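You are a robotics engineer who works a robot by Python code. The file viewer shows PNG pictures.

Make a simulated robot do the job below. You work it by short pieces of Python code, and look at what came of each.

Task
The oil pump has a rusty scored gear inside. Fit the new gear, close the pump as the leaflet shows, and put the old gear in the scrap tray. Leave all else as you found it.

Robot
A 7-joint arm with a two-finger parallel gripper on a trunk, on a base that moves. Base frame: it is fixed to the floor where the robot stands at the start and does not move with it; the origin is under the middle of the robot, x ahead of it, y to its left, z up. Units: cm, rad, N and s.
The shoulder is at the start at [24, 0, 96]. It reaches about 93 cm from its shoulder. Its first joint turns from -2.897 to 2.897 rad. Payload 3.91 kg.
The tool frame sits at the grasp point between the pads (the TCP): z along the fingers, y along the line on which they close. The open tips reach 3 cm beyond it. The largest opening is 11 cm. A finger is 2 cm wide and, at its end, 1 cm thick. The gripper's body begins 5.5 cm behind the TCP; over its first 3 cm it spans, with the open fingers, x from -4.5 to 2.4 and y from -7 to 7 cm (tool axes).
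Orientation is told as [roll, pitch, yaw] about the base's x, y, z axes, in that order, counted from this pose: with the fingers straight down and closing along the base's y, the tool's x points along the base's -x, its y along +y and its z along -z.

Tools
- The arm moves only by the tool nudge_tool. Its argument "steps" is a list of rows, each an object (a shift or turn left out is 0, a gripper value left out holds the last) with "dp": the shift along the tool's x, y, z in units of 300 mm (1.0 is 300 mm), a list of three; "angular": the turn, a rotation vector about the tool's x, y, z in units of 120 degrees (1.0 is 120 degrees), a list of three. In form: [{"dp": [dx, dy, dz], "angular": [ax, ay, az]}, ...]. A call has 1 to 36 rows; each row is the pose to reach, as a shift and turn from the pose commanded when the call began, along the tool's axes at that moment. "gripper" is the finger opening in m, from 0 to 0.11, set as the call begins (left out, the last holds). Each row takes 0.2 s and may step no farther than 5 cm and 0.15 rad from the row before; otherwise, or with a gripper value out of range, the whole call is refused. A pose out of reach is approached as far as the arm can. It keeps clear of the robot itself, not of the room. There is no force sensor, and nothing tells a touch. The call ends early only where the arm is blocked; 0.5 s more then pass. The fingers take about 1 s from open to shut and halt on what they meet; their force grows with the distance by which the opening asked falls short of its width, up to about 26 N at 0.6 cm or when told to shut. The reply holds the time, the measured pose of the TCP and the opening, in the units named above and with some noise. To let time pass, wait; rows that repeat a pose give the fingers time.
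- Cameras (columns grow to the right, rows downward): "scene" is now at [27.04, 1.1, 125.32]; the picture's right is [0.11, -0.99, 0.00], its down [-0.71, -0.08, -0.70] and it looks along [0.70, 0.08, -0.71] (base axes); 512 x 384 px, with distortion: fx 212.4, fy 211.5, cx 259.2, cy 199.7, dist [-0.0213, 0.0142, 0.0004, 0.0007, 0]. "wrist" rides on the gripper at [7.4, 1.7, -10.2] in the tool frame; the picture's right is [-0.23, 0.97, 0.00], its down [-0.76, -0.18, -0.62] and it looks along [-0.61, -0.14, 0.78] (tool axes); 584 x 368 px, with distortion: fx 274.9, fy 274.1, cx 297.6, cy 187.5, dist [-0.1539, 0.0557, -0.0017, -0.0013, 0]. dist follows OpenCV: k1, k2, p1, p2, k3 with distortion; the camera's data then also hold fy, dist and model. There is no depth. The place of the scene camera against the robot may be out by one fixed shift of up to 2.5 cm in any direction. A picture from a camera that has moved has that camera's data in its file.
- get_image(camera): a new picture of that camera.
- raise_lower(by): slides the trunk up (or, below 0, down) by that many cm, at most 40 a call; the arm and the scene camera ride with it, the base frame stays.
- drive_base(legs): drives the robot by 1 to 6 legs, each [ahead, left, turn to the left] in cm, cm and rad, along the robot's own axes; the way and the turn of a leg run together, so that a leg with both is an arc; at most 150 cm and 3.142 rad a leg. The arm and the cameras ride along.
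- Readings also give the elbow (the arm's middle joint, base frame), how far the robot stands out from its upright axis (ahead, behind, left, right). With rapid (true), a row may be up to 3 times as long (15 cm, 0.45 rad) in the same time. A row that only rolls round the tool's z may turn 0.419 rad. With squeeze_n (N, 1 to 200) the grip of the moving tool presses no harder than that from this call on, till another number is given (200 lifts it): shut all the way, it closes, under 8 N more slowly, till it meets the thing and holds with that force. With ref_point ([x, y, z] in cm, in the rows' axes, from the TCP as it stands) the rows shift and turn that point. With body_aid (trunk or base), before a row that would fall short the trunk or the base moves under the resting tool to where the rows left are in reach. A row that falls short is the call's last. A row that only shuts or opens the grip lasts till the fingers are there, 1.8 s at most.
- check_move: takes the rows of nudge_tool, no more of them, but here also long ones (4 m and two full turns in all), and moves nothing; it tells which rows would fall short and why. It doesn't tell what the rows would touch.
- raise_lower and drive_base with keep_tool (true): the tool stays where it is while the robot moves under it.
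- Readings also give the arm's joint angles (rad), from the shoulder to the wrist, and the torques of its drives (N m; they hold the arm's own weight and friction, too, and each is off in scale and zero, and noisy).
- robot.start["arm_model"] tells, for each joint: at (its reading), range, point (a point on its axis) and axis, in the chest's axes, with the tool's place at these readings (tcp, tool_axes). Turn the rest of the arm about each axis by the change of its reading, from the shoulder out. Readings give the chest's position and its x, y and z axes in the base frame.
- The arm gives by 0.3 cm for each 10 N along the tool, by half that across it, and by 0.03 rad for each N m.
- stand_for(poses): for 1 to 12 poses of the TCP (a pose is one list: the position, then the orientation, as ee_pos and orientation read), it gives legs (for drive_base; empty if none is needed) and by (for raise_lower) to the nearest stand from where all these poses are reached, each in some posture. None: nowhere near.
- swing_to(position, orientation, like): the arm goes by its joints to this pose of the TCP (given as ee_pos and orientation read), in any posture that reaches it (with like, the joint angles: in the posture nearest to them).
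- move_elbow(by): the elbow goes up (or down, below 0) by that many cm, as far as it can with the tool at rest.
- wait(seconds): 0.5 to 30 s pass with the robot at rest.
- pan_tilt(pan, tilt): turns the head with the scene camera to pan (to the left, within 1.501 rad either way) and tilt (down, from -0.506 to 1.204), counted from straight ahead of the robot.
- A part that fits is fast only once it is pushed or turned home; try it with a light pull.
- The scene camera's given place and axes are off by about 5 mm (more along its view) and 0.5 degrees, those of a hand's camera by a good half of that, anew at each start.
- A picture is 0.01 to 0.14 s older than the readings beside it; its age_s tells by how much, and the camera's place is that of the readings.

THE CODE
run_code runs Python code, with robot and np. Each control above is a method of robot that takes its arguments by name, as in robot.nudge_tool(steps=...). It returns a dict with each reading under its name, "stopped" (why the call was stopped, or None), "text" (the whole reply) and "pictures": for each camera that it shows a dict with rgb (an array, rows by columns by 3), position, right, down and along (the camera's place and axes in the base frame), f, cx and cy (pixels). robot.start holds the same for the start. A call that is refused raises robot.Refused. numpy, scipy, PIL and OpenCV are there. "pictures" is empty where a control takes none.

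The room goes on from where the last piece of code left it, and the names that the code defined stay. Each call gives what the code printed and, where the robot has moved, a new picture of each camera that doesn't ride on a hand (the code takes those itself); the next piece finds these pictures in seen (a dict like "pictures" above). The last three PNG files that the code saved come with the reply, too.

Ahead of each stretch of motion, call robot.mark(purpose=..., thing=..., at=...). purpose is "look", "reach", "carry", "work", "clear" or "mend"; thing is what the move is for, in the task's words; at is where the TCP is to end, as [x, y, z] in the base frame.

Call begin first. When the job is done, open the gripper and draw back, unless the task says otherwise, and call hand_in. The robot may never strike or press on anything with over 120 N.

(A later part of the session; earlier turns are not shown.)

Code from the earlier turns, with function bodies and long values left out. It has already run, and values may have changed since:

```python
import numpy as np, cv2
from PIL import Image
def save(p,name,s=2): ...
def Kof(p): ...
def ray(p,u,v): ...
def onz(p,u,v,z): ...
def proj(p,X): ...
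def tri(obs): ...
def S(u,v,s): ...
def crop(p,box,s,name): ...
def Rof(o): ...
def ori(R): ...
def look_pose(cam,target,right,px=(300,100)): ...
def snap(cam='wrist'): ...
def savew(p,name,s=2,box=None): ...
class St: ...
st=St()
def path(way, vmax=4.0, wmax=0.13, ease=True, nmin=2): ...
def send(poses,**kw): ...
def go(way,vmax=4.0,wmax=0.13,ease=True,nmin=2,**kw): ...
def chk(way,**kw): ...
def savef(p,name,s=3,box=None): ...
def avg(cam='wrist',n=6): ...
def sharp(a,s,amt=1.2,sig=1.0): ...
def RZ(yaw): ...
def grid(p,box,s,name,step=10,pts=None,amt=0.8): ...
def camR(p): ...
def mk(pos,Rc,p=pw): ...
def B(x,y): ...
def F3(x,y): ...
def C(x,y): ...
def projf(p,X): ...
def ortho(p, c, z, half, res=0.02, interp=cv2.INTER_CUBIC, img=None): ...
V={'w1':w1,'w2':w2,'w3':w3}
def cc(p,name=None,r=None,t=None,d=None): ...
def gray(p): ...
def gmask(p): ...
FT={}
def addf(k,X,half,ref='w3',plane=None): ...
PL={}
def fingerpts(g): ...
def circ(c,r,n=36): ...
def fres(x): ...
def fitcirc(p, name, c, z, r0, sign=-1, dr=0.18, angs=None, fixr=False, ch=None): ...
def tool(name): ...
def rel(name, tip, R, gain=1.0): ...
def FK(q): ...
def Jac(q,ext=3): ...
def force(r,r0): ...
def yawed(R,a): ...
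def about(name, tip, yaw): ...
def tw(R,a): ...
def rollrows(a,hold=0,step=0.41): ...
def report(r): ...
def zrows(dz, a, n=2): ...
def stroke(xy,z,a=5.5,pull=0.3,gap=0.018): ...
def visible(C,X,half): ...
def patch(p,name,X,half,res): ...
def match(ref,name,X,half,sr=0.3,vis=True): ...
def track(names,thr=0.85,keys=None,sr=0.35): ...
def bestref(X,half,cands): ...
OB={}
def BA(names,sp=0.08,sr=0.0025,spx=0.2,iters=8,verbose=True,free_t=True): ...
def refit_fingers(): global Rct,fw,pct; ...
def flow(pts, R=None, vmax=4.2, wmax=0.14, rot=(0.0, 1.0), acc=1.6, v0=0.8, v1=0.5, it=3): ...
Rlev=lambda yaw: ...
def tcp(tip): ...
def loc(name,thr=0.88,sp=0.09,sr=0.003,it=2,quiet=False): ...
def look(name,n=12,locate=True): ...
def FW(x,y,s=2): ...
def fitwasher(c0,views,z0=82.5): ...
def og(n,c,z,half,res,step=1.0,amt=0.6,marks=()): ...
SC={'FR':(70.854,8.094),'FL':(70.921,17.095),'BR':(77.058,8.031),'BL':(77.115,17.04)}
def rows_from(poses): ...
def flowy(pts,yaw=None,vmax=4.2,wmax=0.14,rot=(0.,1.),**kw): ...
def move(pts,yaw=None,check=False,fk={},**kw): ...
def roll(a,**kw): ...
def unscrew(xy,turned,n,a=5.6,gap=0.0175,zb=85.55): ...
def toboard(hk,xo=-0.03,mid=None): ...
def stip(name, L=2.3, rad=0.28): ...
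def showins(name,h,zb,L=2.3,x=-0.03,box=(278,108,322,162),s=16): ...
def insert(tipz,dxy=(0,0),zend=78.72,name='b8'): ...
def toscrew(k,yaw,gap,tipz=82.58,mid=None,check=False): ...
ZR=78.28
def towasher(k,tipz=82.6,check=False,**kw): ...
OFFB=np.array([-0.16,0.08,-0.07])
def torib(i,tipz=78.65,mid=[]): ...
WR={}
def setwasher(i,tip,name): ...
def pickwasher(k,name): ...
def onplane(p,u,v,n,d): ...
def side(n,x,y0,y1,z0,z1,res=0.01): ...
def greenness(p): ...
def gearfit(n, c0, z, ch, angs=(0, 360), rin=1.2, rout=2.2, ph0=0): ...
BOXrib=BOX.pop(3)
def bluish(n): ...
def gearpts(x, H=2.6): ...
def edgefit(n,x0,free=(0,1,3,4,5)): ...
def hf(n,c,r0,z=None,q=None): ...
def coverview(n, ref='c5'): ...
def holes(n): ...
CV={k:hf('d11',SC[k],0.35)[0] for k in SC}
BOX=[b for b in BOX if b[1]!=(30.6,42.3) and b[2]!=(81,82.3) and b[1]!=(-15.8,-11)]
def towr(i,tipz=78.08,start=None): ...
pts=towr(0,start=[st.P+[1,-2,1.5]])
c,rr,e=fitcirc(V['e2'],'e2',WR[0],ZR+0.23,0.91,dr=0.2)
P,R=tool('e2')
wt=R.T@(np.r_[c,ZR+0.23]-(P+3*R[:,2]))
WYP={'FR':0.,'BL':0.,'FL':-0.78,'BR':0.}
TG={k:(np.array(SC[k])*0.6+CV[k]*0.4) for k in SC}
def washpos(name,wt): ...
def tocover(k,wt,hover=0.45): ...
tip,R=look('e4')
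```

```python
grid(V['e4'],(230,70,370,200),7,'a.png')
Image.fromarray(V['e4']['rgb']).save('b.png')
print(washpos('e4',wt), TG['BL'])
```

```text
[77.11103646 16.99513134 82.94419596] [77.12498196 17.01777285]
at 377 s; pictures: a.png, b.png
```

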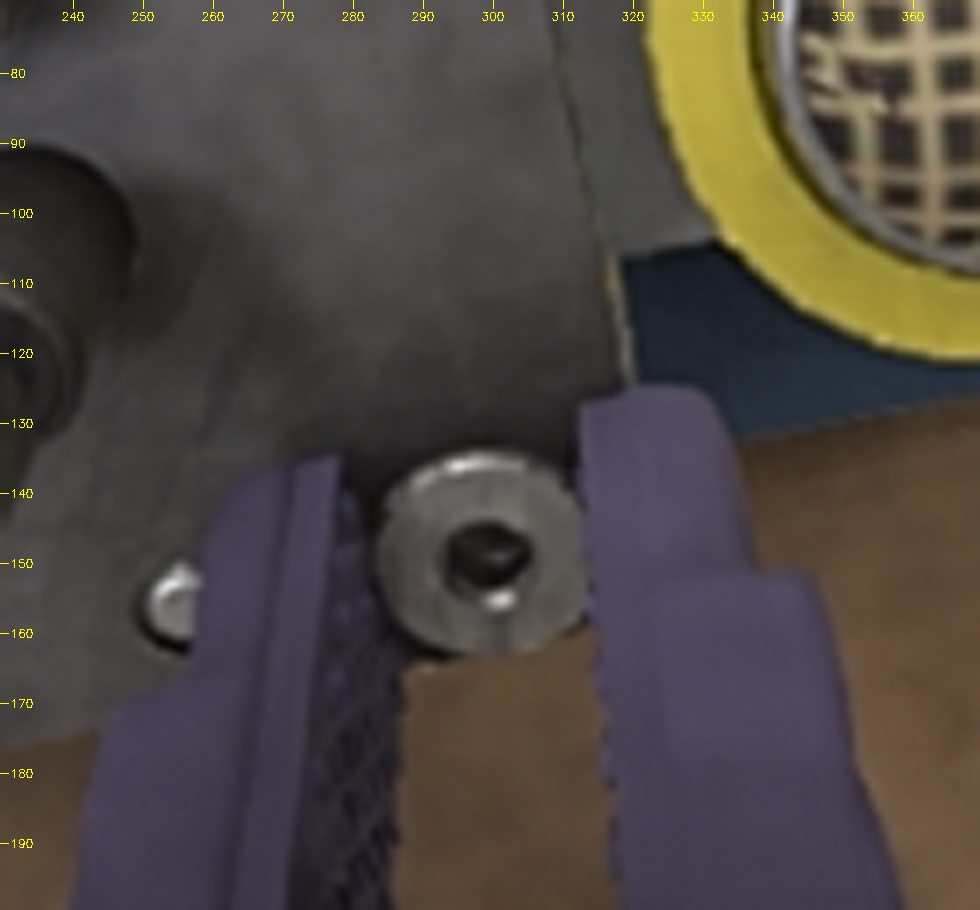

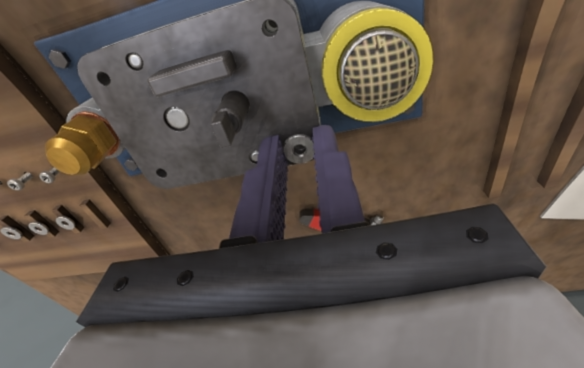

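```python
robot.mark(purpose='carry',thing='washer',at=[float(x) for x in st.P+[0.01,0.02,-0.37]])
r0=st.last
r=go([(st.P+[0.012,0.02,-0.37],st.R)],vmax=0.2,ease=False);print(force(r,r0)[0])
tip,R=look('e5',8)
print(np.r_[TG['BL'],82.5]-washpos('e5',wt))
print(fitcirc(V['e5'],'e5',TG['BL'],washpos('e5',wt)[2],0.91))
```

```text
t 378.0 pos [76.98, 16.97, 85.43] err [-0.31  0.    0.01] [ 0.003  0.002 -0.003] gap 1.69 stop None q [1.075, 1.852, -1.372, 2.328, -1.229, 1.518, -1.866] tau [0.66, 11.98, 8.15, -2.1, 0.06, -0.04, -0.04]
[-1.7 -1.8  1.4]
e5 n 14 med 0.12 TIP [76.942 17.022 82.507] ori [-0.0001  0.0037 -0.0033] tool-cmd [-0.337  0.054  0.082] tool-ee [-0.03  0.05  0.08]
[ 0.1050549  -0.0037309  -0.16196422]
(array([77.03127941, 16.99881132]), np.float64(0.915736766972205), np.float64(0.031023272205396246))
at 378 s; pictures: scene
```

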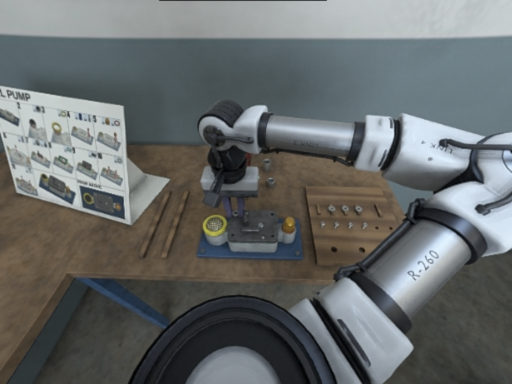

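```python
r0=st.last
r=go([(st.P+[0.09,0.005,-0.07],st.R)],vmax=0.2,ease=False);print(force(r,r0)[0])
tip,R=look('e6',8)
print(np.r_[TG['BL'],82.5]-washpos('e6',wt))
print(fitcirc(V['e6'],'e6',TG['BL'],washpos('e6',wt)[2],0.91))
```

```text
t 378.6 pos [77.14, 16.95, 85.22] err [-0.24 -0.02 -0.13] [ 0.003  0.002 -0.003] gap 1.69 stop None q [1.073, 1.85, -1.375, 2.325, -1.23, 1.518, -1.868] tau [-0.08, 12.47, 7.89, -2.49, -0.13, -0.04, 0.0]
[ 1.2  0.8 -0.8]
e6 n 14 med 0.13 TIP [77.075 16.995 82.44 ] ori [ 0.0001  0.0034 -0.0032] tool-cmd [-0.295  0.022  0.085] tool-ee [-0.05  0.04  0.22]
[-0.02781476  0.02297278 -0.09475343]
(array([77.16875147, 16.99032913]), np.float64(0.917226107614544), np.float64(0.026022989439168753))
at 379 s; pictures: scene
```

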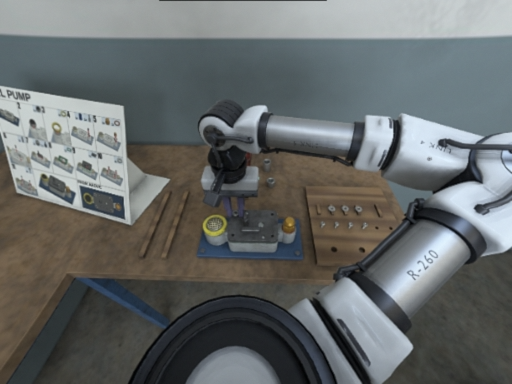

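```python
robot.mark(purpose='clear',thing='washer',at=[float(x) for x in st.P])
r=send([(st.P,st.R)],gripper=0.025)
tip,R=look('e7',10)
print(fitcirc(V['e7'],'e7',TG['BL'],82.5,0.91), TG['BL'])
grid(V['e7'],(260,110,340,190),10,'a.png',pts=projf(cc(V['e7'],'e7'),circ([*TG['BL'],82.5],0.91)))
```

```text
t 379.3 pos [77.15, 16.95, 85.23] err [-0.23 -0.02 -0.12] [ 0.003  0.002 -0.003] gap 2.5 stop None q [1.073, 1.852, -1.375, 2.325, -1.23, 1.518, -1.868] tau [0.41, 11.98, 8.26, -2.35, 0.05, -0.08, -0.04]
e7 n 11 med 0.11 TIP [77.097 16.987 82.426] ori [-0.0005  0.0034 -0.0036] tool-cmd [-0.272  0.015  0.072] tool-ee [-0.04  0.04  0.2 ]
(array([77.16276264, 17.00061455]), np.float64(0.90945438660201), np.float64(0.010861554014004904)) [77.12498196 17.01777285]
at 379 s; pictures: scene, a.png
```

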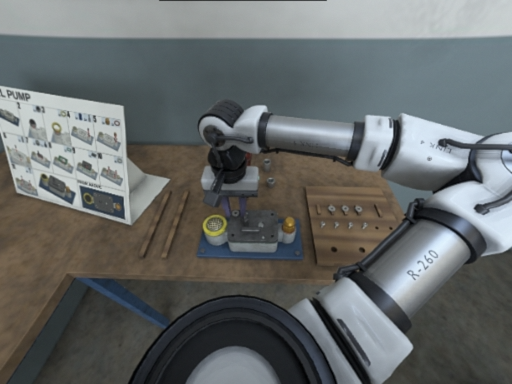

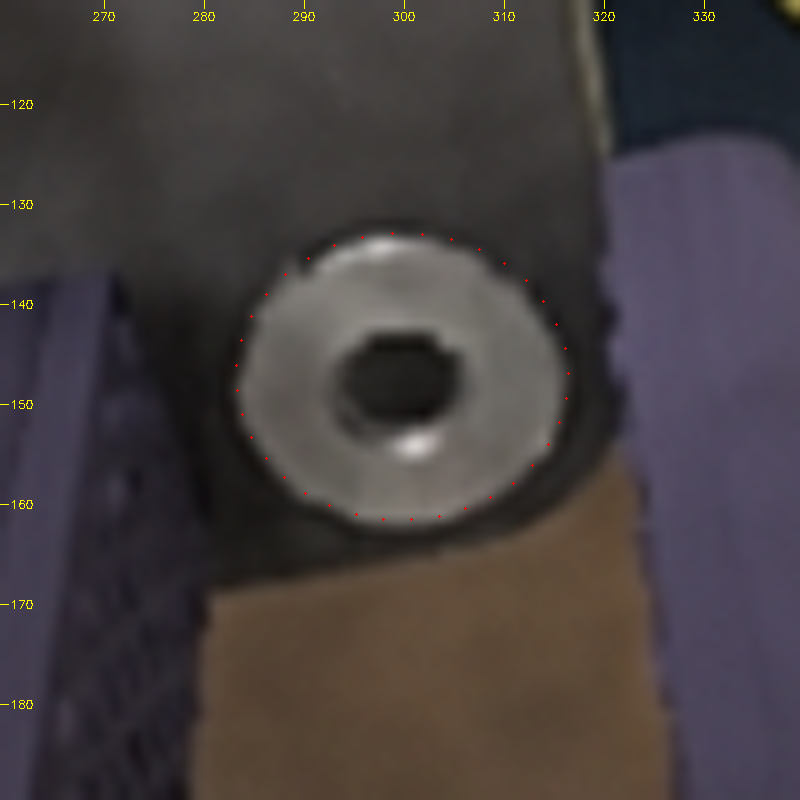

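```python
WP={'BL':np.array([77.163,17.0])}
for n in ['e1','e2','e3']:
    P,R=tool(n);print(n,(P+3*R[:,2]).round(3),V[n]['cmdP'].round(3),V[n]['gap'])
pts=towr(1,tipz=78.42)
print(np.array(pts).round(2))
r=move(pts,0,fk=dict(rot=(0,0.8),v1=0.3,acc=1.2),gripper=0.025)
tip,R=look('e8',10)
c,rr,e=fitcirc(V['e8'],'e8',WR[1],ZR+0.23,0.91);print(c,rr,e,'washer-tip',(np.r_[c,ZR+0.23]-tip).round(3))
grid(V['e8'],(250,100,350,200),8,'a.png',pts=projf(cc(V['e8'],'e8'),circ([*c,ZR+0.23],0.91)))
```

```text
e1 [82.257 -5.083 78.027] [82.52 -5.1  81.15] 2.56
e2 [82.256 -4.991 78.355] [82.57 -5.02 81.43] 2.56
e3 [82.234 -5.038 78.319] [82.57 -5.02 81.43] 1.69
[[77.38 16.97 90.8 ]
 [81.66 -6.13 89.8 ]
 [82.46 -8.63 86.49]
 [82.46 -8.63 81.49]]
t 382.2 pos [82.55, -8.49, 81.52] err [0.09 0.14 0.03] [ 0.003  0.004 -0.003] gap 2.5 stop None q [1.508, 1.641, -1.45, 2.023, -1.452, 1.653, -2.613] tau [0.08, 15.33, 9.79, -0.48, -0.02, -0.06, 0.04]
e8 n 29 med 0.27 TIP [82.366 -8.568 78.609] ori [ 0.0004  0.0042 -0.0033] tool-cmd [-0.077  0.065  0.119] tool-ee [-0.17 -0.08  0.09]
[82.25991767 -8.57163769] 0.9291859727046051 0.011879637091835038 washer-tip [-0.106 -0.004 -0.099]
at 382 s; pictures: scene, a.png
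```

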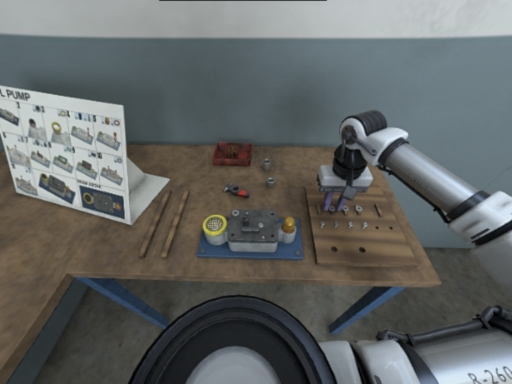

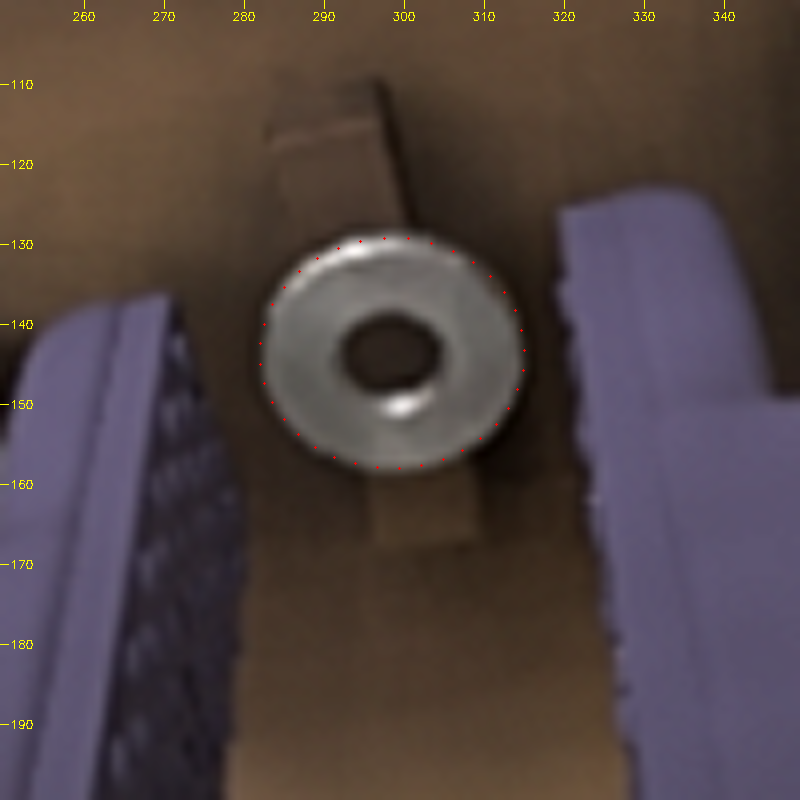

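```python
for n,i in [('e1',0),('e2',0),('e3',0),('e8',1)]:
    tip,R=loc(n);c,rr,e=fitcirc(V[n],n,WR[i],ZR+0.23,0.91);print('   ee',V[n]['ee'],c.round(3),round(rr,3),e.round(3), 'px',projf(cc(V[n],n),np.r_[c,ZR+0.23]).round(2))
Image.fromarray(V['e8']['rgb']).resize((1168,736),Image.BICUBIC).save('a.png')
```

```text
e1 n 24 med 0.31 TIP [82.257 -5.083 78.027] ori [ 0.0008  0.0047 -0.0032] tool-cmd [-0.249  0.014 -0.123] tool-ee [-0.05 -0.06  0.08]
   ee [82.32 -5.03 80.95] [82.323 -4.989] 0.939 0.01 px [301.08 151.87]
e2 n 25 med 0.22 TIP [82.256 -4.991 78.355] ori [ 0.0008  0.003  -0.0031] tool-cmd [-0.306  0.026 -0.075] tool-ee [-0.08 -0.04  0.03]
   ee [82.34 -4.95 81.32] [82.333 -4.995] 0.931 0.014 px [299.33 149.29]
e3 n 24 med 0.21 TIP [82.258 -4.985 78.347] ori [ 0.001   0.0035 -0.003 ] tool-cmd [-0.302  0.032 -0.083] tool-ee [-0.07 -0.04  0.04]
   ee [82.34 -4.95 81.31] [82.331 -4.953] 0.941 0.018 px [299.95 149.17]
e8 n 29 med 0.27 TIP [82.366 -8.568 78.609] ori [ 0.0004  0.0042 -0.0032] tool-cmd [-0.077  0.064  0.119] tool-ee [-0.17 -0.08  0.09]
   ee [82.55 -8.49 81.52] [82.26  -8.571] 0.929 0.01 px [298.55 144.14]
at 382 s; pictures: a.png
```

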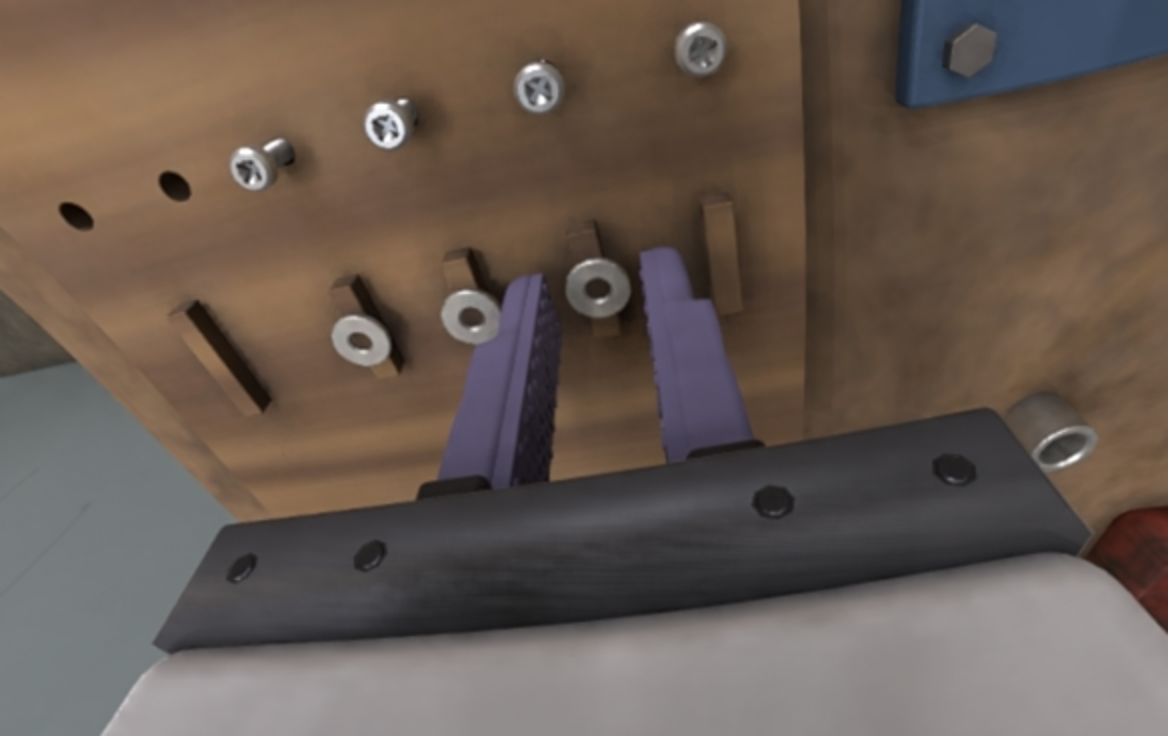

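```python
r=go([(st.P+[-0.06,0.0,-0.22],st.R)],vmax=0.2,ease=False)
tip,R=look('e9',10)
c,rr,e=fitcirc(V['e9'],'e9',WR[1],ZR+0.23,0.91);print(c,rr,e,'washer-tip',(np.r_[c,ZR+0.23]-tip).round(3))
```

```text
t 382.9 pos [82.33, -8.5, 81.22] err [-0.07  0.13 -0.05] [ 0.003  0.002 -0.003] gap 2.5 stop None q [1.513, 1.639, -1.454, 2.028, -1.457, 1.649, -2.611] tau [0.0, 14.92, 9.29, -0.85, -0.06, -0.08, -0.01]
e9 n 25 med 0.24 TIP [82.211 -8.549 78.363] ori [-0.0002  0.0035 -0.0034] tool-cmd [-0.174  0.085  0.093] tool-ee [-0.11 -0.05  0.14]
[82.26547023 -8.5617035 ] 0.933345311456633 0.011989529988312209 washer-tip [ 0.054 -0.013  0.147]
at 383 s; pictures: scene
```

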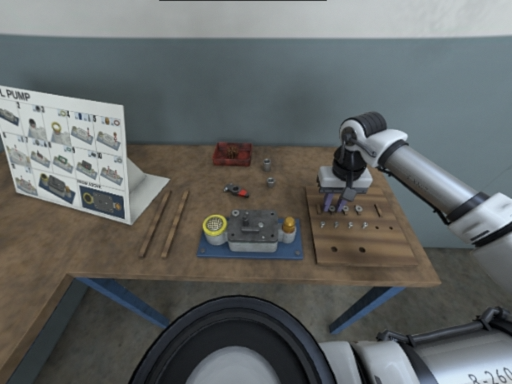

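```python
wt=R.T@(np.r_[c,ZR+0.23]-tip);wt[1]=0;print(wt)
r=send([(st.P,st.R)],gripper=0.0,squeeze_n=14)
if 1.6<r['finger_gap']<1.8:
    r=tocover('BR',wt)
    tip,R=look('e10',10)
    w=washpos('e10',wt);print('target-washer',(np.r_[TG['BR'],82.5]-w).round(3),fitcirc(V['e10'],'e10',w[:2],w[2],0.91),w)
    grid(V['e10'],(250,100,350,200),8,'a.png',pts=projf(cc(V['e10'],'e10'),circ(w,0.91)))
```

```text
[-0.05398273  0.         -0.14725855]
t 383.9 pos [82.34, -8.5, 81.2] err [-0.06  0.13 -0.07] [ 0.003  0.002 -0.003] gap 1.73 stop None q [1.511, 1.637, -1.456, 2.028, -1.457, 1.649, -2.611] tau [0.27, 15.06, 9.6, -0.43, 0.05, -0.01, 0.01]
t 386.4 pos [77.1, 7.94, 85.69] err [-0.13 -0.01 -0.11] [ 0.003  0.004 -0.003] gap 1.73 stop None q [1.328, 1.777, -1.339, 2.328, -1.258, 1.595, -2.108] tau [0.94, 12.24, 8.62, -1.91, 0.03, -0.07, -0.05]
e10 n 5 med 0.17 TIP [76.998  7.981 82.778] ori [ 0.0018  0.0044 -0.0033] tool-cmd [-0.219  0.03  -0.025] tool-ee [-0.09  0.04  0.09]
target-washer [ 0.002  0.035 -0.425] (array([77.0627079 ,  8.00439308]), np.float64(0.9187051971569391), np.float64(0.022390003484288545)) [77.05300188  7.98089345 82.92515551]
at 386 s; pictures: scene, a.png
```

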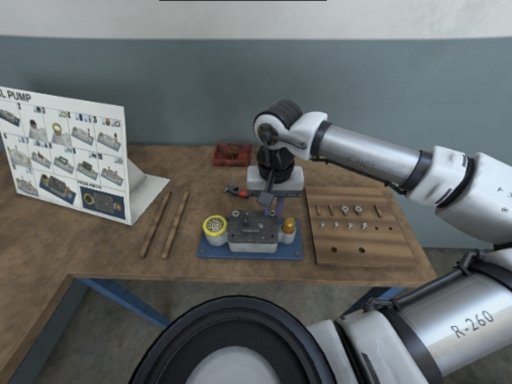

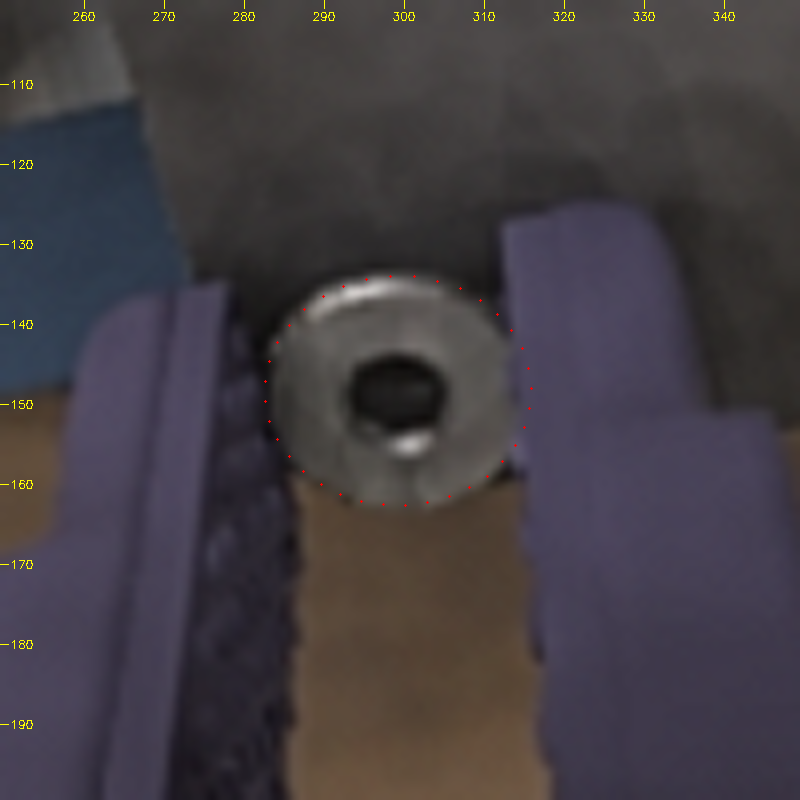

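```python
n='e10'
print([k for k in FT if (k,n) in OB and FT[k].get('ok')])
for k in ['FR','FL']:
    try: print(k,hf(n,CV[k],0.34),CV[k])
    except Exception as e: print(k,e)
print('BL washer',fitcirc(V[n],n,WP['BL'],82.5,0.91),WP['BL'])
im=grid(V[n],(120,0,520,230),3,'a.png',step=20,pts=np.vstack([projf(cc(V[n],n),circ([*CV[k],PL['c']],0.34)) for k in CV]))
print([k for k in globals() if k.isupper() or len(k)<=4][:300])
```

```text
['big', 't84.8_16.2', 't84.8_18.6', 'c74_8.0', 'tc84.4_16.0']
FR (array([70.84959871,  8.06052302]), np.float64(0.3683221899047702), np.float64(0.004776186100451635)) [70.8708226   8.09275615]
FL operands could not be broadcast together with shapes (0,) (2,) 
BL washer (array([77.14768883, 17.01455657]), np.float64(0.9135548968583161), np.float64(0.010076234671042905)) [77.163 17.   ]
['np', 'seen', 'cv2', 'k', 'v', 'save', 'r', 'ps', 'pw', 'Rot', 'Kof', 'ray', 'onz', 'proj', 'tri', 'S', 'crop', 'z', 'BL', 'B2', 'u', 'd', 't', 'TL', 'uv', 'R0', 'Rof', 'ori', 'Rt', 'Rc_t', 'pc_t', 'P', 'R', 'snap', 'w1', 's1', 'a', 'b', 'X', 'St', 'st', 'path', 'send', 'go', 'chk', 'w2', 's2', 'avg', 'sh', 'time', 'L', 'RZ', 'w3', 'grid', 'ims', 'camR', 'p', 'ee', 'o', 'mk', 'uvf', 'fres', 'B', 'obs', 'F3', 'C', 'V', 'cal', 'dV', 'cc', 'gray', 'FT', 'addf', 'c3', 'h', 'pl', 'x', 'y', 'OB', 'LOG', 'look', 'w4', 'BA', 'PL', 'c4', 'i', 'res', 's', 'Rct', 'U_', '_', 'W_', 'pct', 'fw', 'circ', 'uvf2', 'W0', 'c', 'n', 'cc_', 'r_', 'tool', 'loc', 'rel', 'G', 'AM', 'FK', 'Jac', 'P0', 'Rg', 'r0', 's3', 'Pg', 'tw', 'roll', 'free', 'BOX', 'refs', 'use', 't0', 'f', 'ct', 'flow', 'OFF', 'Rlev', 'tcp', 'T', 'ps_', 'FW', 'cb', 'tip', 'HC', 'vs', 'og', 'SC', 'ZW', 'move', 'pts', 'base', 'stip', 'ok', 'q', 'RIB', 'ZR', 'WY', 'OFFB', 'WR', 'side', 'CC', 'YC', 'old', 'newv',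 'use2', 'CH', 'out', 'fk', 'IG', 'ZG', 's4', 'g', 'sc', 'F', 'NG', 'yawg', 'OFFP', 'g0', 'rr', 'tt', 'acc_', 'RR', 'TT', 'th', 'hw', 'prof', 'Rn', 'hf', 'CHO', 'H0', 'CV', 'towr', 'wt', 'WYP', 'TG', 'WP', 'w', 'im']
at 386 s; pictures: a.png
```

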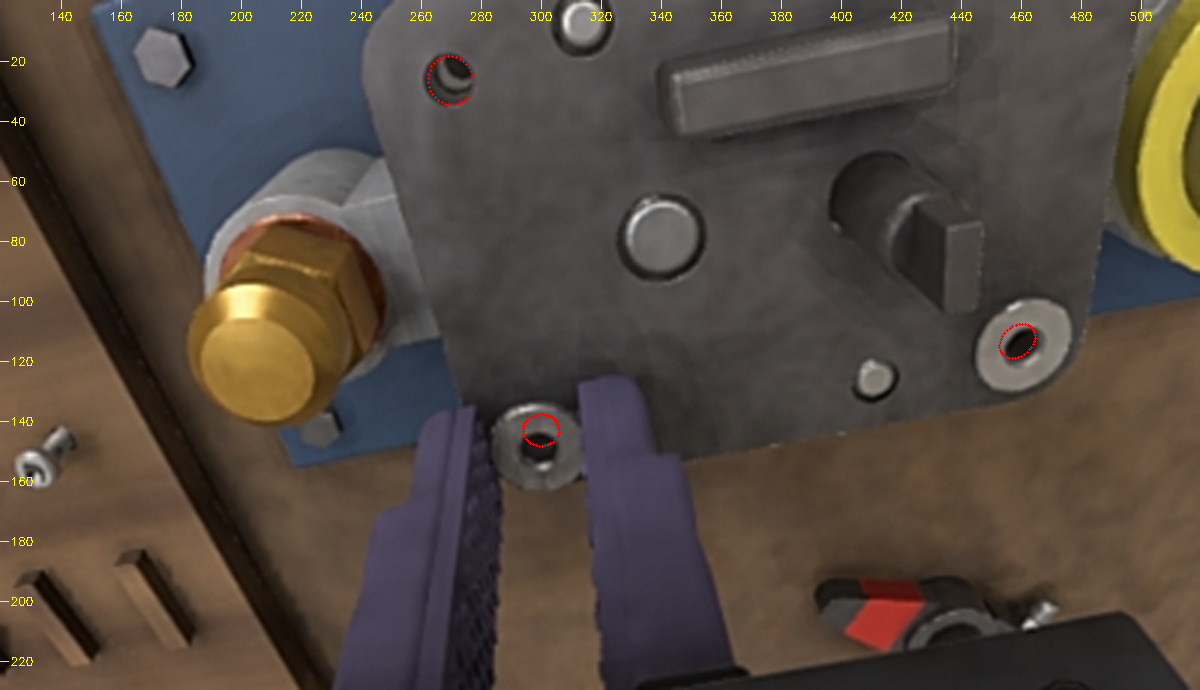

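```python
robot.mark(purpose='carry',thing='washer',at=[float(x) for x in st.P+[0.03,0.02,-0.4]])
r0=st.last
r=go([(st.P+[0.03,0.01,-0.39],st.R)],vmax=0.2,ease=False);print(force(r,r0)[0])
n='e11';tip,R=look(n,10)
w=washpos(n,wt);print('target-washer',(np.r_[TG['BR'],82.5]-w).round(3),fitcirc(V[n],n,w[:2],w[2],0.91),w)
print(hf(n,CV['FR'],0.34)[0]-CV['FR'],fitcirc(V[n],n,WP['BL'],82.5,0.91)[0]-WP['BL'])
```

```text
t 387.1 pos [77.09, 7.98, 85.36] err [-0.17  0.02 -0.05] [ 0.003  0.004 -0.003] gap 1.73 stop None q [1.328, 1.773, -1.347, 2.332, -1.267, 1.592, -2.108] tau [0.45, 12.45, 8.21, -1.81, -0.06, -0.08, 0.04]
[ 0.4  0.5 -1.2]
e11 n 5 med 0.12 TIP [76.989  7.978 82.423] ori [ 0.001   0.0043 -0.0035] tool-cmd [-0.259  0.019  0.01 ] tool-ee [-0.09 -0.01  0.06]
target-washer [ 0.012  0.038 -0.07 ] (array([77.08049323,  7.96886626]), np.float64(0.9218804566015809), np.float64(0.02435857306712219)) [77.04322338  7.97756711 82.57004993]
[-0.01751899 -0.02388419] [-0.02052779  0.00499292]
at 387 s; pictures: scene
```

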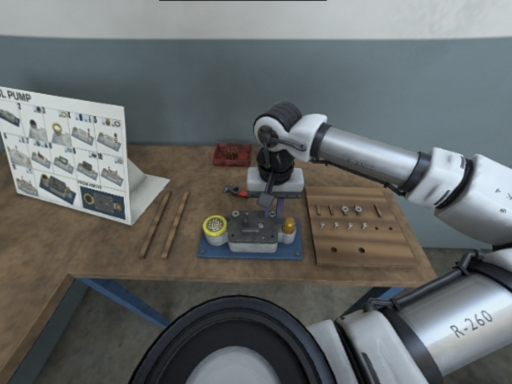

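```python
robot.mark(purpose='clear',thing='washer',at=[float(x) for x in st.P])
r=send([(st.P,st.R)],gripper=0.025)
n='e12';tip,R=look(n,10)
c,rr,e=fitcirc(V[n],n,TG['BR'],82.5,0.91);print(c,rr,e,c-TG['BR'])
print(hf(n,CV['FR'],0.34)[0]-CV['FR'],fitcirc(V[n],n,WP['BL'],82.5,0.91)[0]-WP['BL'])
grid(V[n],(260,110,340,190),10,'a.png',pts=projf(cc(V[n],n),circ([*TG['BR'],82.5],0.91)))
```

```text
t 388.1 pos [77.09, 7.98, 85.35] err [-0.17  0.02 -0.06] [ 0.003  0.004 -0.003] gap 2.51 stop None q [1.328, 1.773, -1.347, 2.332, -1.267, 1.592, -2.108] tau [0.49, 12.47, 8.45, -1.81, 0.04, -0.03, -0.05]
e12 n 10 med 0.1 TIP [76.987  7.982 82.425] ori [ 0.0007  0.0035 -0.0037] tool-cmd [-0.263  0.024  0.012] tool-ee [-0.09  0.    0.08]
[77.02739501  7.98332388] 0.9166814449213295 0.010736975985506825 [-0.02737515 -0.03265574]
[-0.0191204  -0.01983198] [-0.02289147  0.00268399]
at 388 s; pictures: scene, a.png
```

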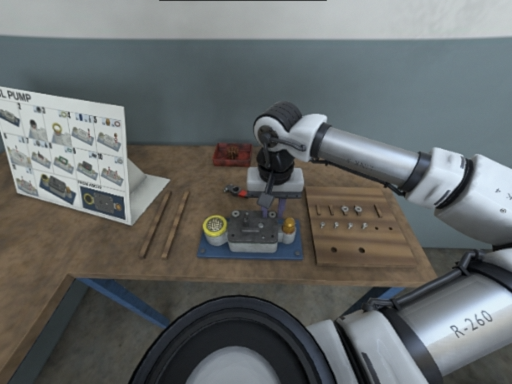

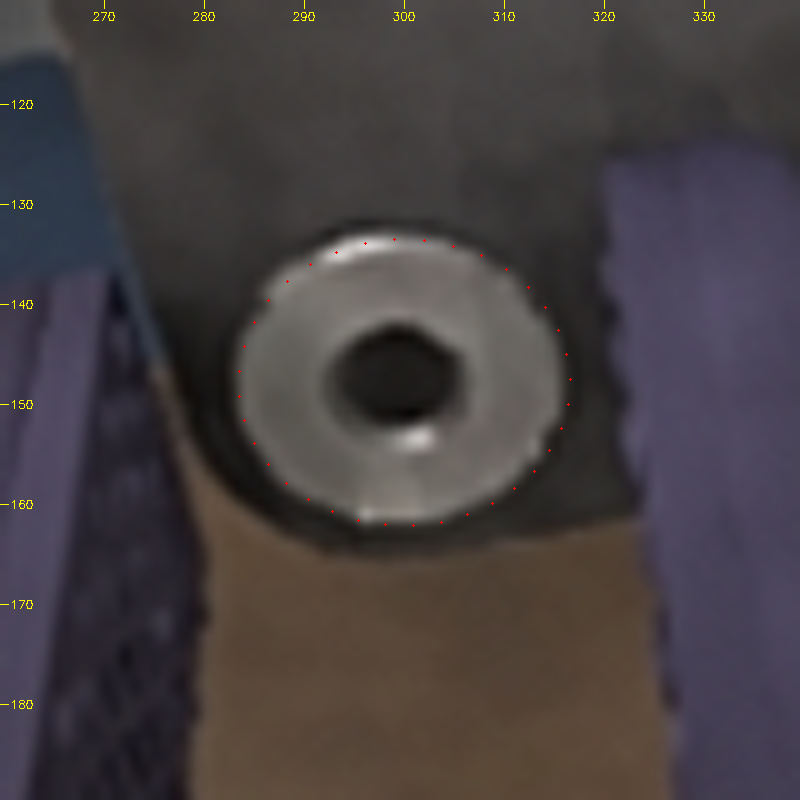

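```python
WP['BR']=np.array([77.04,7.99])
WR[2]=WR[2]+[-0.04,0];WR[3]=WR[3]+[-0.04,0]
pts=towr(2,tipz=78.32);pts=[pts[0],pts[1]]+[p+np.array([-0.05,0,0]) for p in pts[2:]]
r=move(pts,0,fk=dict(rot=(0,0.8),v1=0.3,acc=1.2),gripper=0.025)
n='e13';tip,R=look(n,10)
c,rr,e=fitcirc(V[n],n,WR[2],ZR+0.23,0.91);print(c,rr,e,'washer-tip',(np.r_[c,ZR+0.23]-tip).round(3))
grid(V[n],(250,100,350,200),8,'a.png',pts=projf(cc(V[n],n),circ([*c,ZR+0.23],0.91)))
```

```text
t 390.8 pos [82.5, -12.35, 81.34] err [ 0.07 -0.   -0.05] [ 0.003  0.002 -0.003] gap 2.51 stop None q [1.55, 1.621, -1.449, 1.96, -1.475, 1.669, -2.719] tau [0.5, 16.13, 9.81, -0.39, 0.05, -0.02, 0.03]
e13 n 11 med 0.17 TIP [ 82.231 -12.367  78.434] ori [-0.0008  0.0031 -0.003 ] tool-cmd [-0.192 -0.016  0.044] tool-ee [-0.26 -0.01  0.09]
[ 82.32748102 -12.26888271] 0.9361336763284301 0.016638090870198075 washer-tip [0.096 0.098 0.076]
at 391 s; pictures: scene, a.png
```

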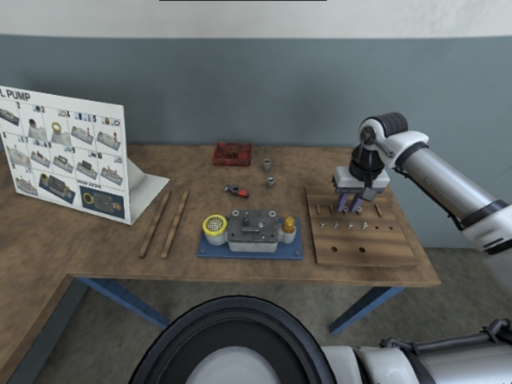

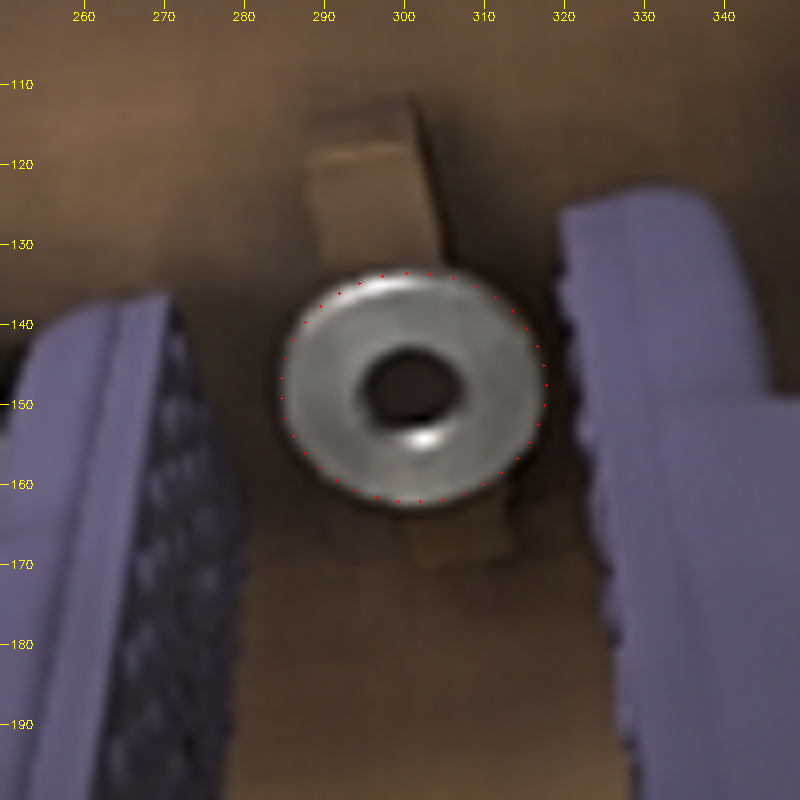

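```python
r=go([(st.P+[0.02,0.07,-0.07],st.R)],vmax=0.2,ease=False)
r=send([(st.P,st.R)],gripper=0.0,squeeze_n=14)
n='e14';tip,R=look(n,10)
c,rr,e=fitcirc(V[n],n,WR[2],ZR+0.23,0.91,angs=list(range(-50,51,5))+list(range(130,231,5)));print(c,rr,e,'washer-tip',(np.r_[c,ZR+0.23]-tip).round(3))
wt=R.T@(np.r_[c,ZR+0.23]-tip);wt[1]=0;print(wt)
grid(V[n],(250,100,350,200),8,'a.png',pts=projf(cc(V[n],n),circ([*c,ZR+0.23],0.91)))
```

```text
t 391.5 pos [82.23, -12.17, 81.2] err [-0.22  0.11 -0.12] [ 0.003  0.002 -0.003] gap 2.51 stop None q [1.548, 1.62, -1.452, 1.963, -1.478, 1.665, -2.714] tau [0.42, 15.37, 9.55, -0.12, -0.03, -0.03, 0.04]
t 392.5 pos [82.23, -12.16, 81.19] err [-0.22  0.12 -0.13] [ 0.003  0.002 -0.003] gap 1.73 stop None q [1.548, 1.62, -1.452, 1.963, -1.478, 1.665, -2.714] tau [0.52, 15.75, 9.74, -0.32, 0.02, 0.0, 0.02]
e14 n 10 med 0.17 TIP [ 82.235 -12.228  78.269] ori [ 0.0006  0.0051 -0.0027] tool-cmd [-0.202  0.048 -0.051] tool-ee [ 0.02 -0.07  0.08]
[ 82.32963224 -12.22670667] 0.9442767758322494 0.013592072032583613 washer-tip [0.094 0.002 0.241]
[-0.09323905  0.         -0.24128366]
at 393 s; pictures: scene, a.png
```

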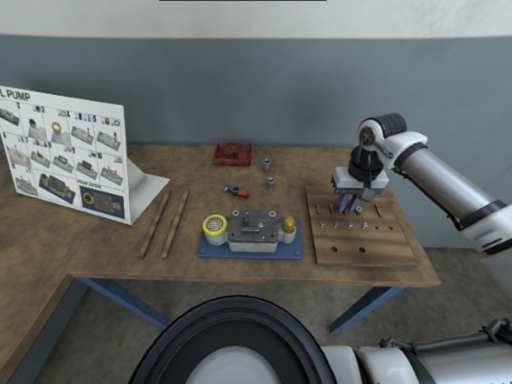

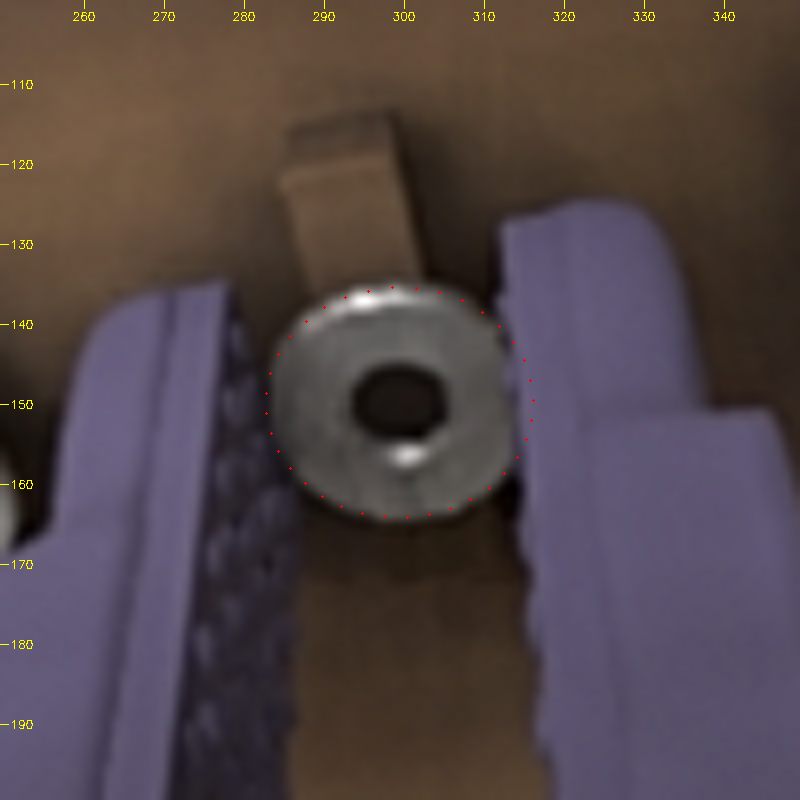

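```python
r=tocover('FL',wt,hover=0.55)
n='e15';tip,R=look(n,10)
w=washpos(n,wt);print('target-washer',(np.r_[TG['FL'],82.5]-w).round(3),fitcirc(V[n],n,w[:2],w[2],0.91),w)
grid(V[n],(250,100,350,200),8,'a.png',pts=projf(cc(V[n],n),circ(w,0.91)))
grid(V[n],(100,0,500,260),3,'b.png',step=20,pts=np.vstack([projf(cc(V[n],n),circ([*CV[k],PL['c']],0.34)) for k in CV]))
```

```text
t 395.8 pos [70.98, 16.97, 85.7] err [-0.12 -0.1  -0.11] [ 0.002 -0.001  0.004] gap 1.72 stop None q [1.152, 1.869, -1.278, 2.503, -1.161, 1.503, -0.984] tau [0.28, 10.88, 7.57, -2.9, 0.03, -0.05, -0.01]
e15 n 16 med 0.26 TIP [70.801 17.052 82.877] ori [-0.0025 -0.0029 -0.7727] tool-cmd [-0.296 -0.011  0.068] tool-ee [-0.18  0.09  0.18]
target-washer [ 0.064  0.091 -0.618] (array([70.85043485, 16.93214961]), np.float64(0.905937617154094), np.float64(0.044360651841860166)) [70.86731672 16.98822299 83.11819663]
at 396 s; pictures: scene, a.png, b.png
```

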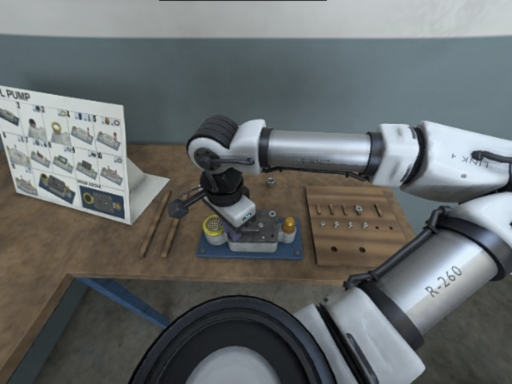

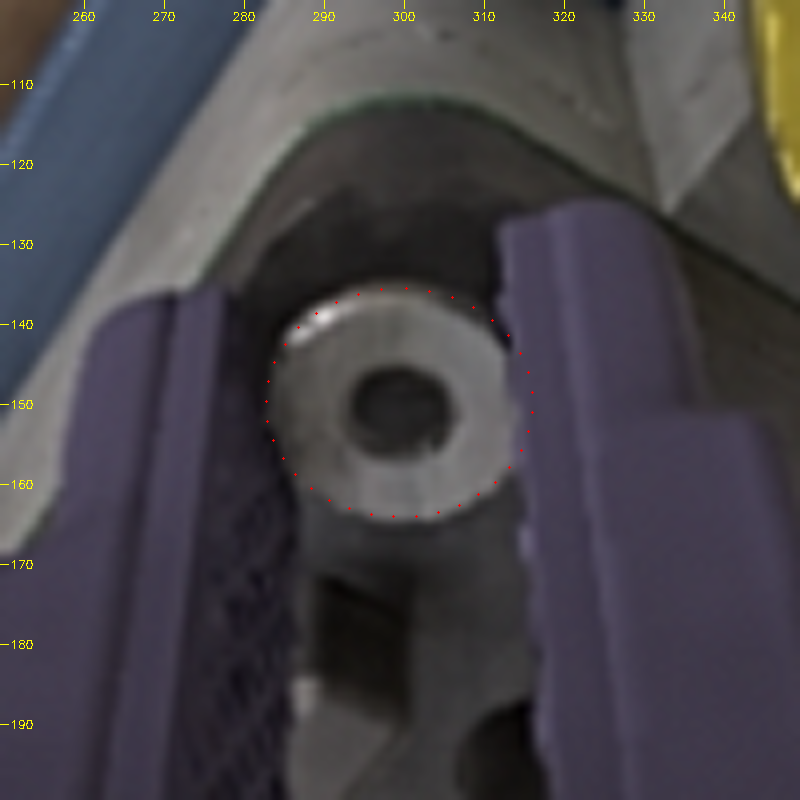

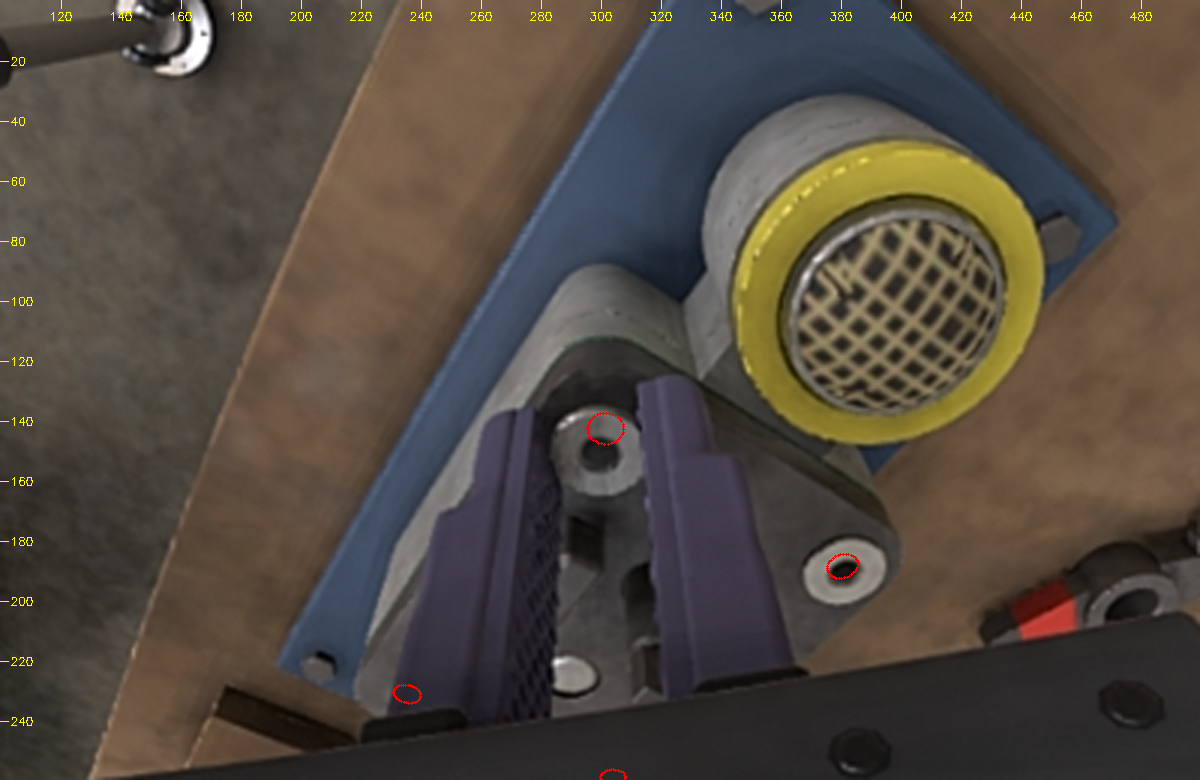

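```python
print(fitcirc(V[n],n,WP['BL'],82.5,0.91)[0]-WP['BL'])
robot.mark(purpose='carry',thing='washer',at=[float(x) for x in st.P+[0.07,0.07,-0.43]])
r0=st.last
r=go([(st.P+[0.07,0.07,-0.43],st.R)],vmax=0.2,ease=False);print(force(r,r0)[0])
n='e16';tip,R=look(n,10)
w=washpos(n,wt);print('target-washer',(np.r_[TG['FL'],82.5]-w).round(3),fitcirc(V[n],n,w[:2],w[2],0.91),w)
print(fitcirc(V[n],n,WP['BL'],82.5,0.91)[0]-WP['BL'])
```

```text
[-0.01600461  0.00591312]
t 396.8 pos [71.05, 17.07, 85.31] err [-0.12 -0.07 -0.07] [-0.002  0.001  0.004] gap 1.72 stop None q [1.145, 1.868, -1.295, 2.505, -1.176, 1.496, -0.977] tau [-0.21, 11.02, 6.9, -2.62, 0.08, -0.2, 0.01]
[ 0.1  0.8 -2.6]
e16 n 16 med 0.31 TIP [70.883 17.174 82.399] ori [-0.0028 -0.0041 -0.7738] tool-cmd [-0.285  0.044  0.02 ] tool-ee [-0.17  0.12  0.09]
target-washer [-0.018 -0.031 -0.14 ] (array([70.95137848, 17.06947351]), np.float64(0.9120471793149532), np.float64(0.03349187144110577)) [70.94948229 17.11045011 82.64047894]
[-0.03177266  0.01044971]
at 397 s; pictures: scene
```

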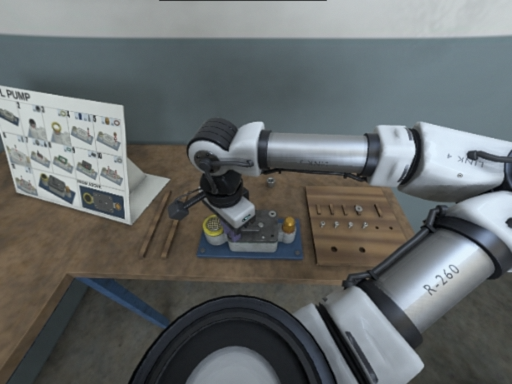

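```python
robot.mark(purpose='clear',thing='washer',at=[float(x) for x in st.P])
r=send([(st.P,st.R)],gripper=0.024)
n='e17';tip,R=look(n,10)
c,rr,e=fitcirc(V[n],n,TG['FL'],82.5,0.91);print(c,rr,e,c-TG['FL'])
print(fitcirc(V[n],n,WP['BL'],82.5,0.91)[0]-WP['BL'])
grid(V[n],(260,100,340,190),10,'a.png',pts=projf(cc(V[n],n),circ([*TG['FL'],82.5],0.91)))
```

```text
t 397.5 pos [71.05, 17.07, 85.32] err [-0.12 -0.07 -0.06] [-0.002  0.001  0.004] gap 2.42 stop None q [1.145, 1.868, -1.293, 2.505, -1.175, 1.496, -0.977] tau [-0.01, 10.96, 6.89, -2.8, 0.02, -0.08, 0.02]
e17 n 16 med 0.26 TIP [70.882 17.182 82.41 ] ori [-0.0031 -0.0043 -0.774 ] tool-cmd [-0.285  0.053  0.031] tool-ee [-0.17  0.13  0.09]
[70.91249248 17.12707926] 0.905250903949392 0.01227167780011007 [-0.01886929  0.04804583]
[-0.01551775  0.02032564]
at 398 s; pictures: scene, a.png
```

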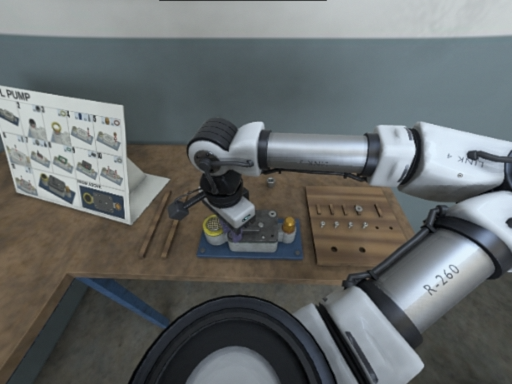

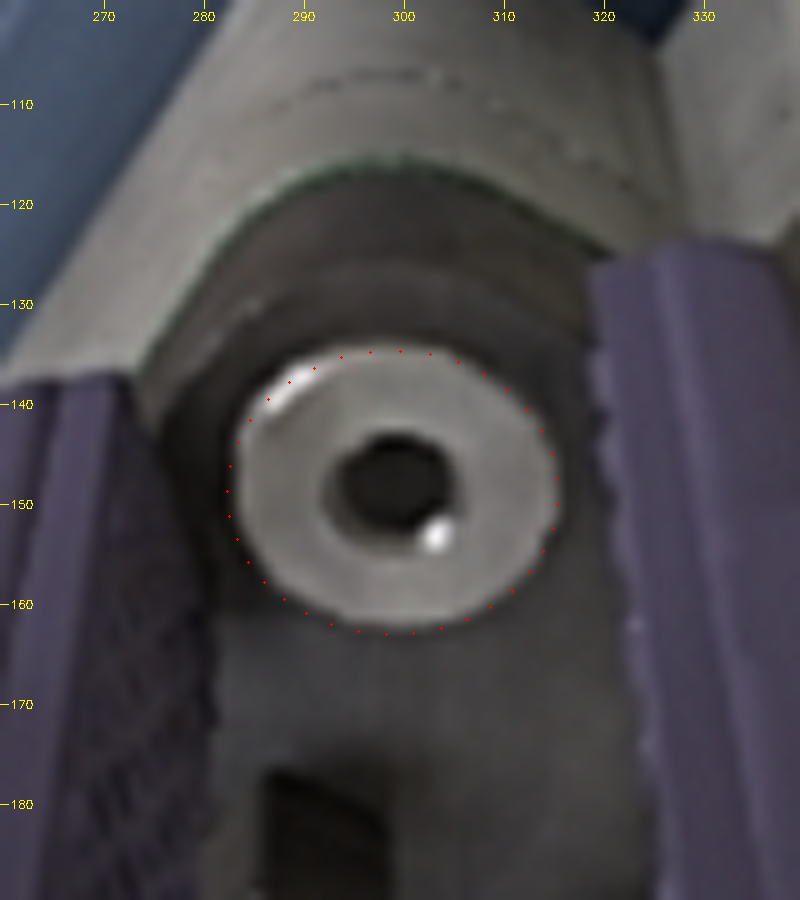

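```python
WP['FL']=np.array([70.925,17.11])
pts=towr(3,tipz=78.3);pts=[pts[0],[73.5,6,91.0],pts[1]]+[p+np.array([-0.02,0.04,0]) for p in pts[2:]]
r=move(pts,0,fk=dict(rot=(0.18,0.8),v1=0.3,acc=1.2),gripper=0.025)
n='e18';tip,R=look(n,10)
c,rr,e=fitcirc(V[n],n,WR[3],ZR+0.23,0.91);print(c,rr,e,'washer-tip',(np.r_[c,ZR+0.23]-tip).round(3))
grid(V[n],(250,100,350,200),8,'a.png',pts=projf(cc(V[n],n),circ([*c,ZR+0.23],0.91)))
```

```text
t 400.8 pos [82.36, -15.93, 81.27] err [-0.08  0.   -0.1 ] [ 0.005 -0.003  0.002] gap 2.42 stop None q [1.58, 1.616, -1.457, 1.894, -1.492, 1.663, -2.822] tau [0.59, 16.35, 10.13, -0.07, -0.08, -0.1, 0.01]
e18 n 4 med 0.09 TIP [ 82.231 -15.91   78.313] ori [-0.0022 -0.0017  0.0012] tool-cmd [-0.218  0.029 -0.057] tool-ee [-0.13  0.03  0.04]
[ 82.30954174 -15.91291166] 0.9288640124254632 0.014015463440321452 washer-tip [ 0.078 -0.003  0.197]
at 401 s; pictures: scene, a.png
```

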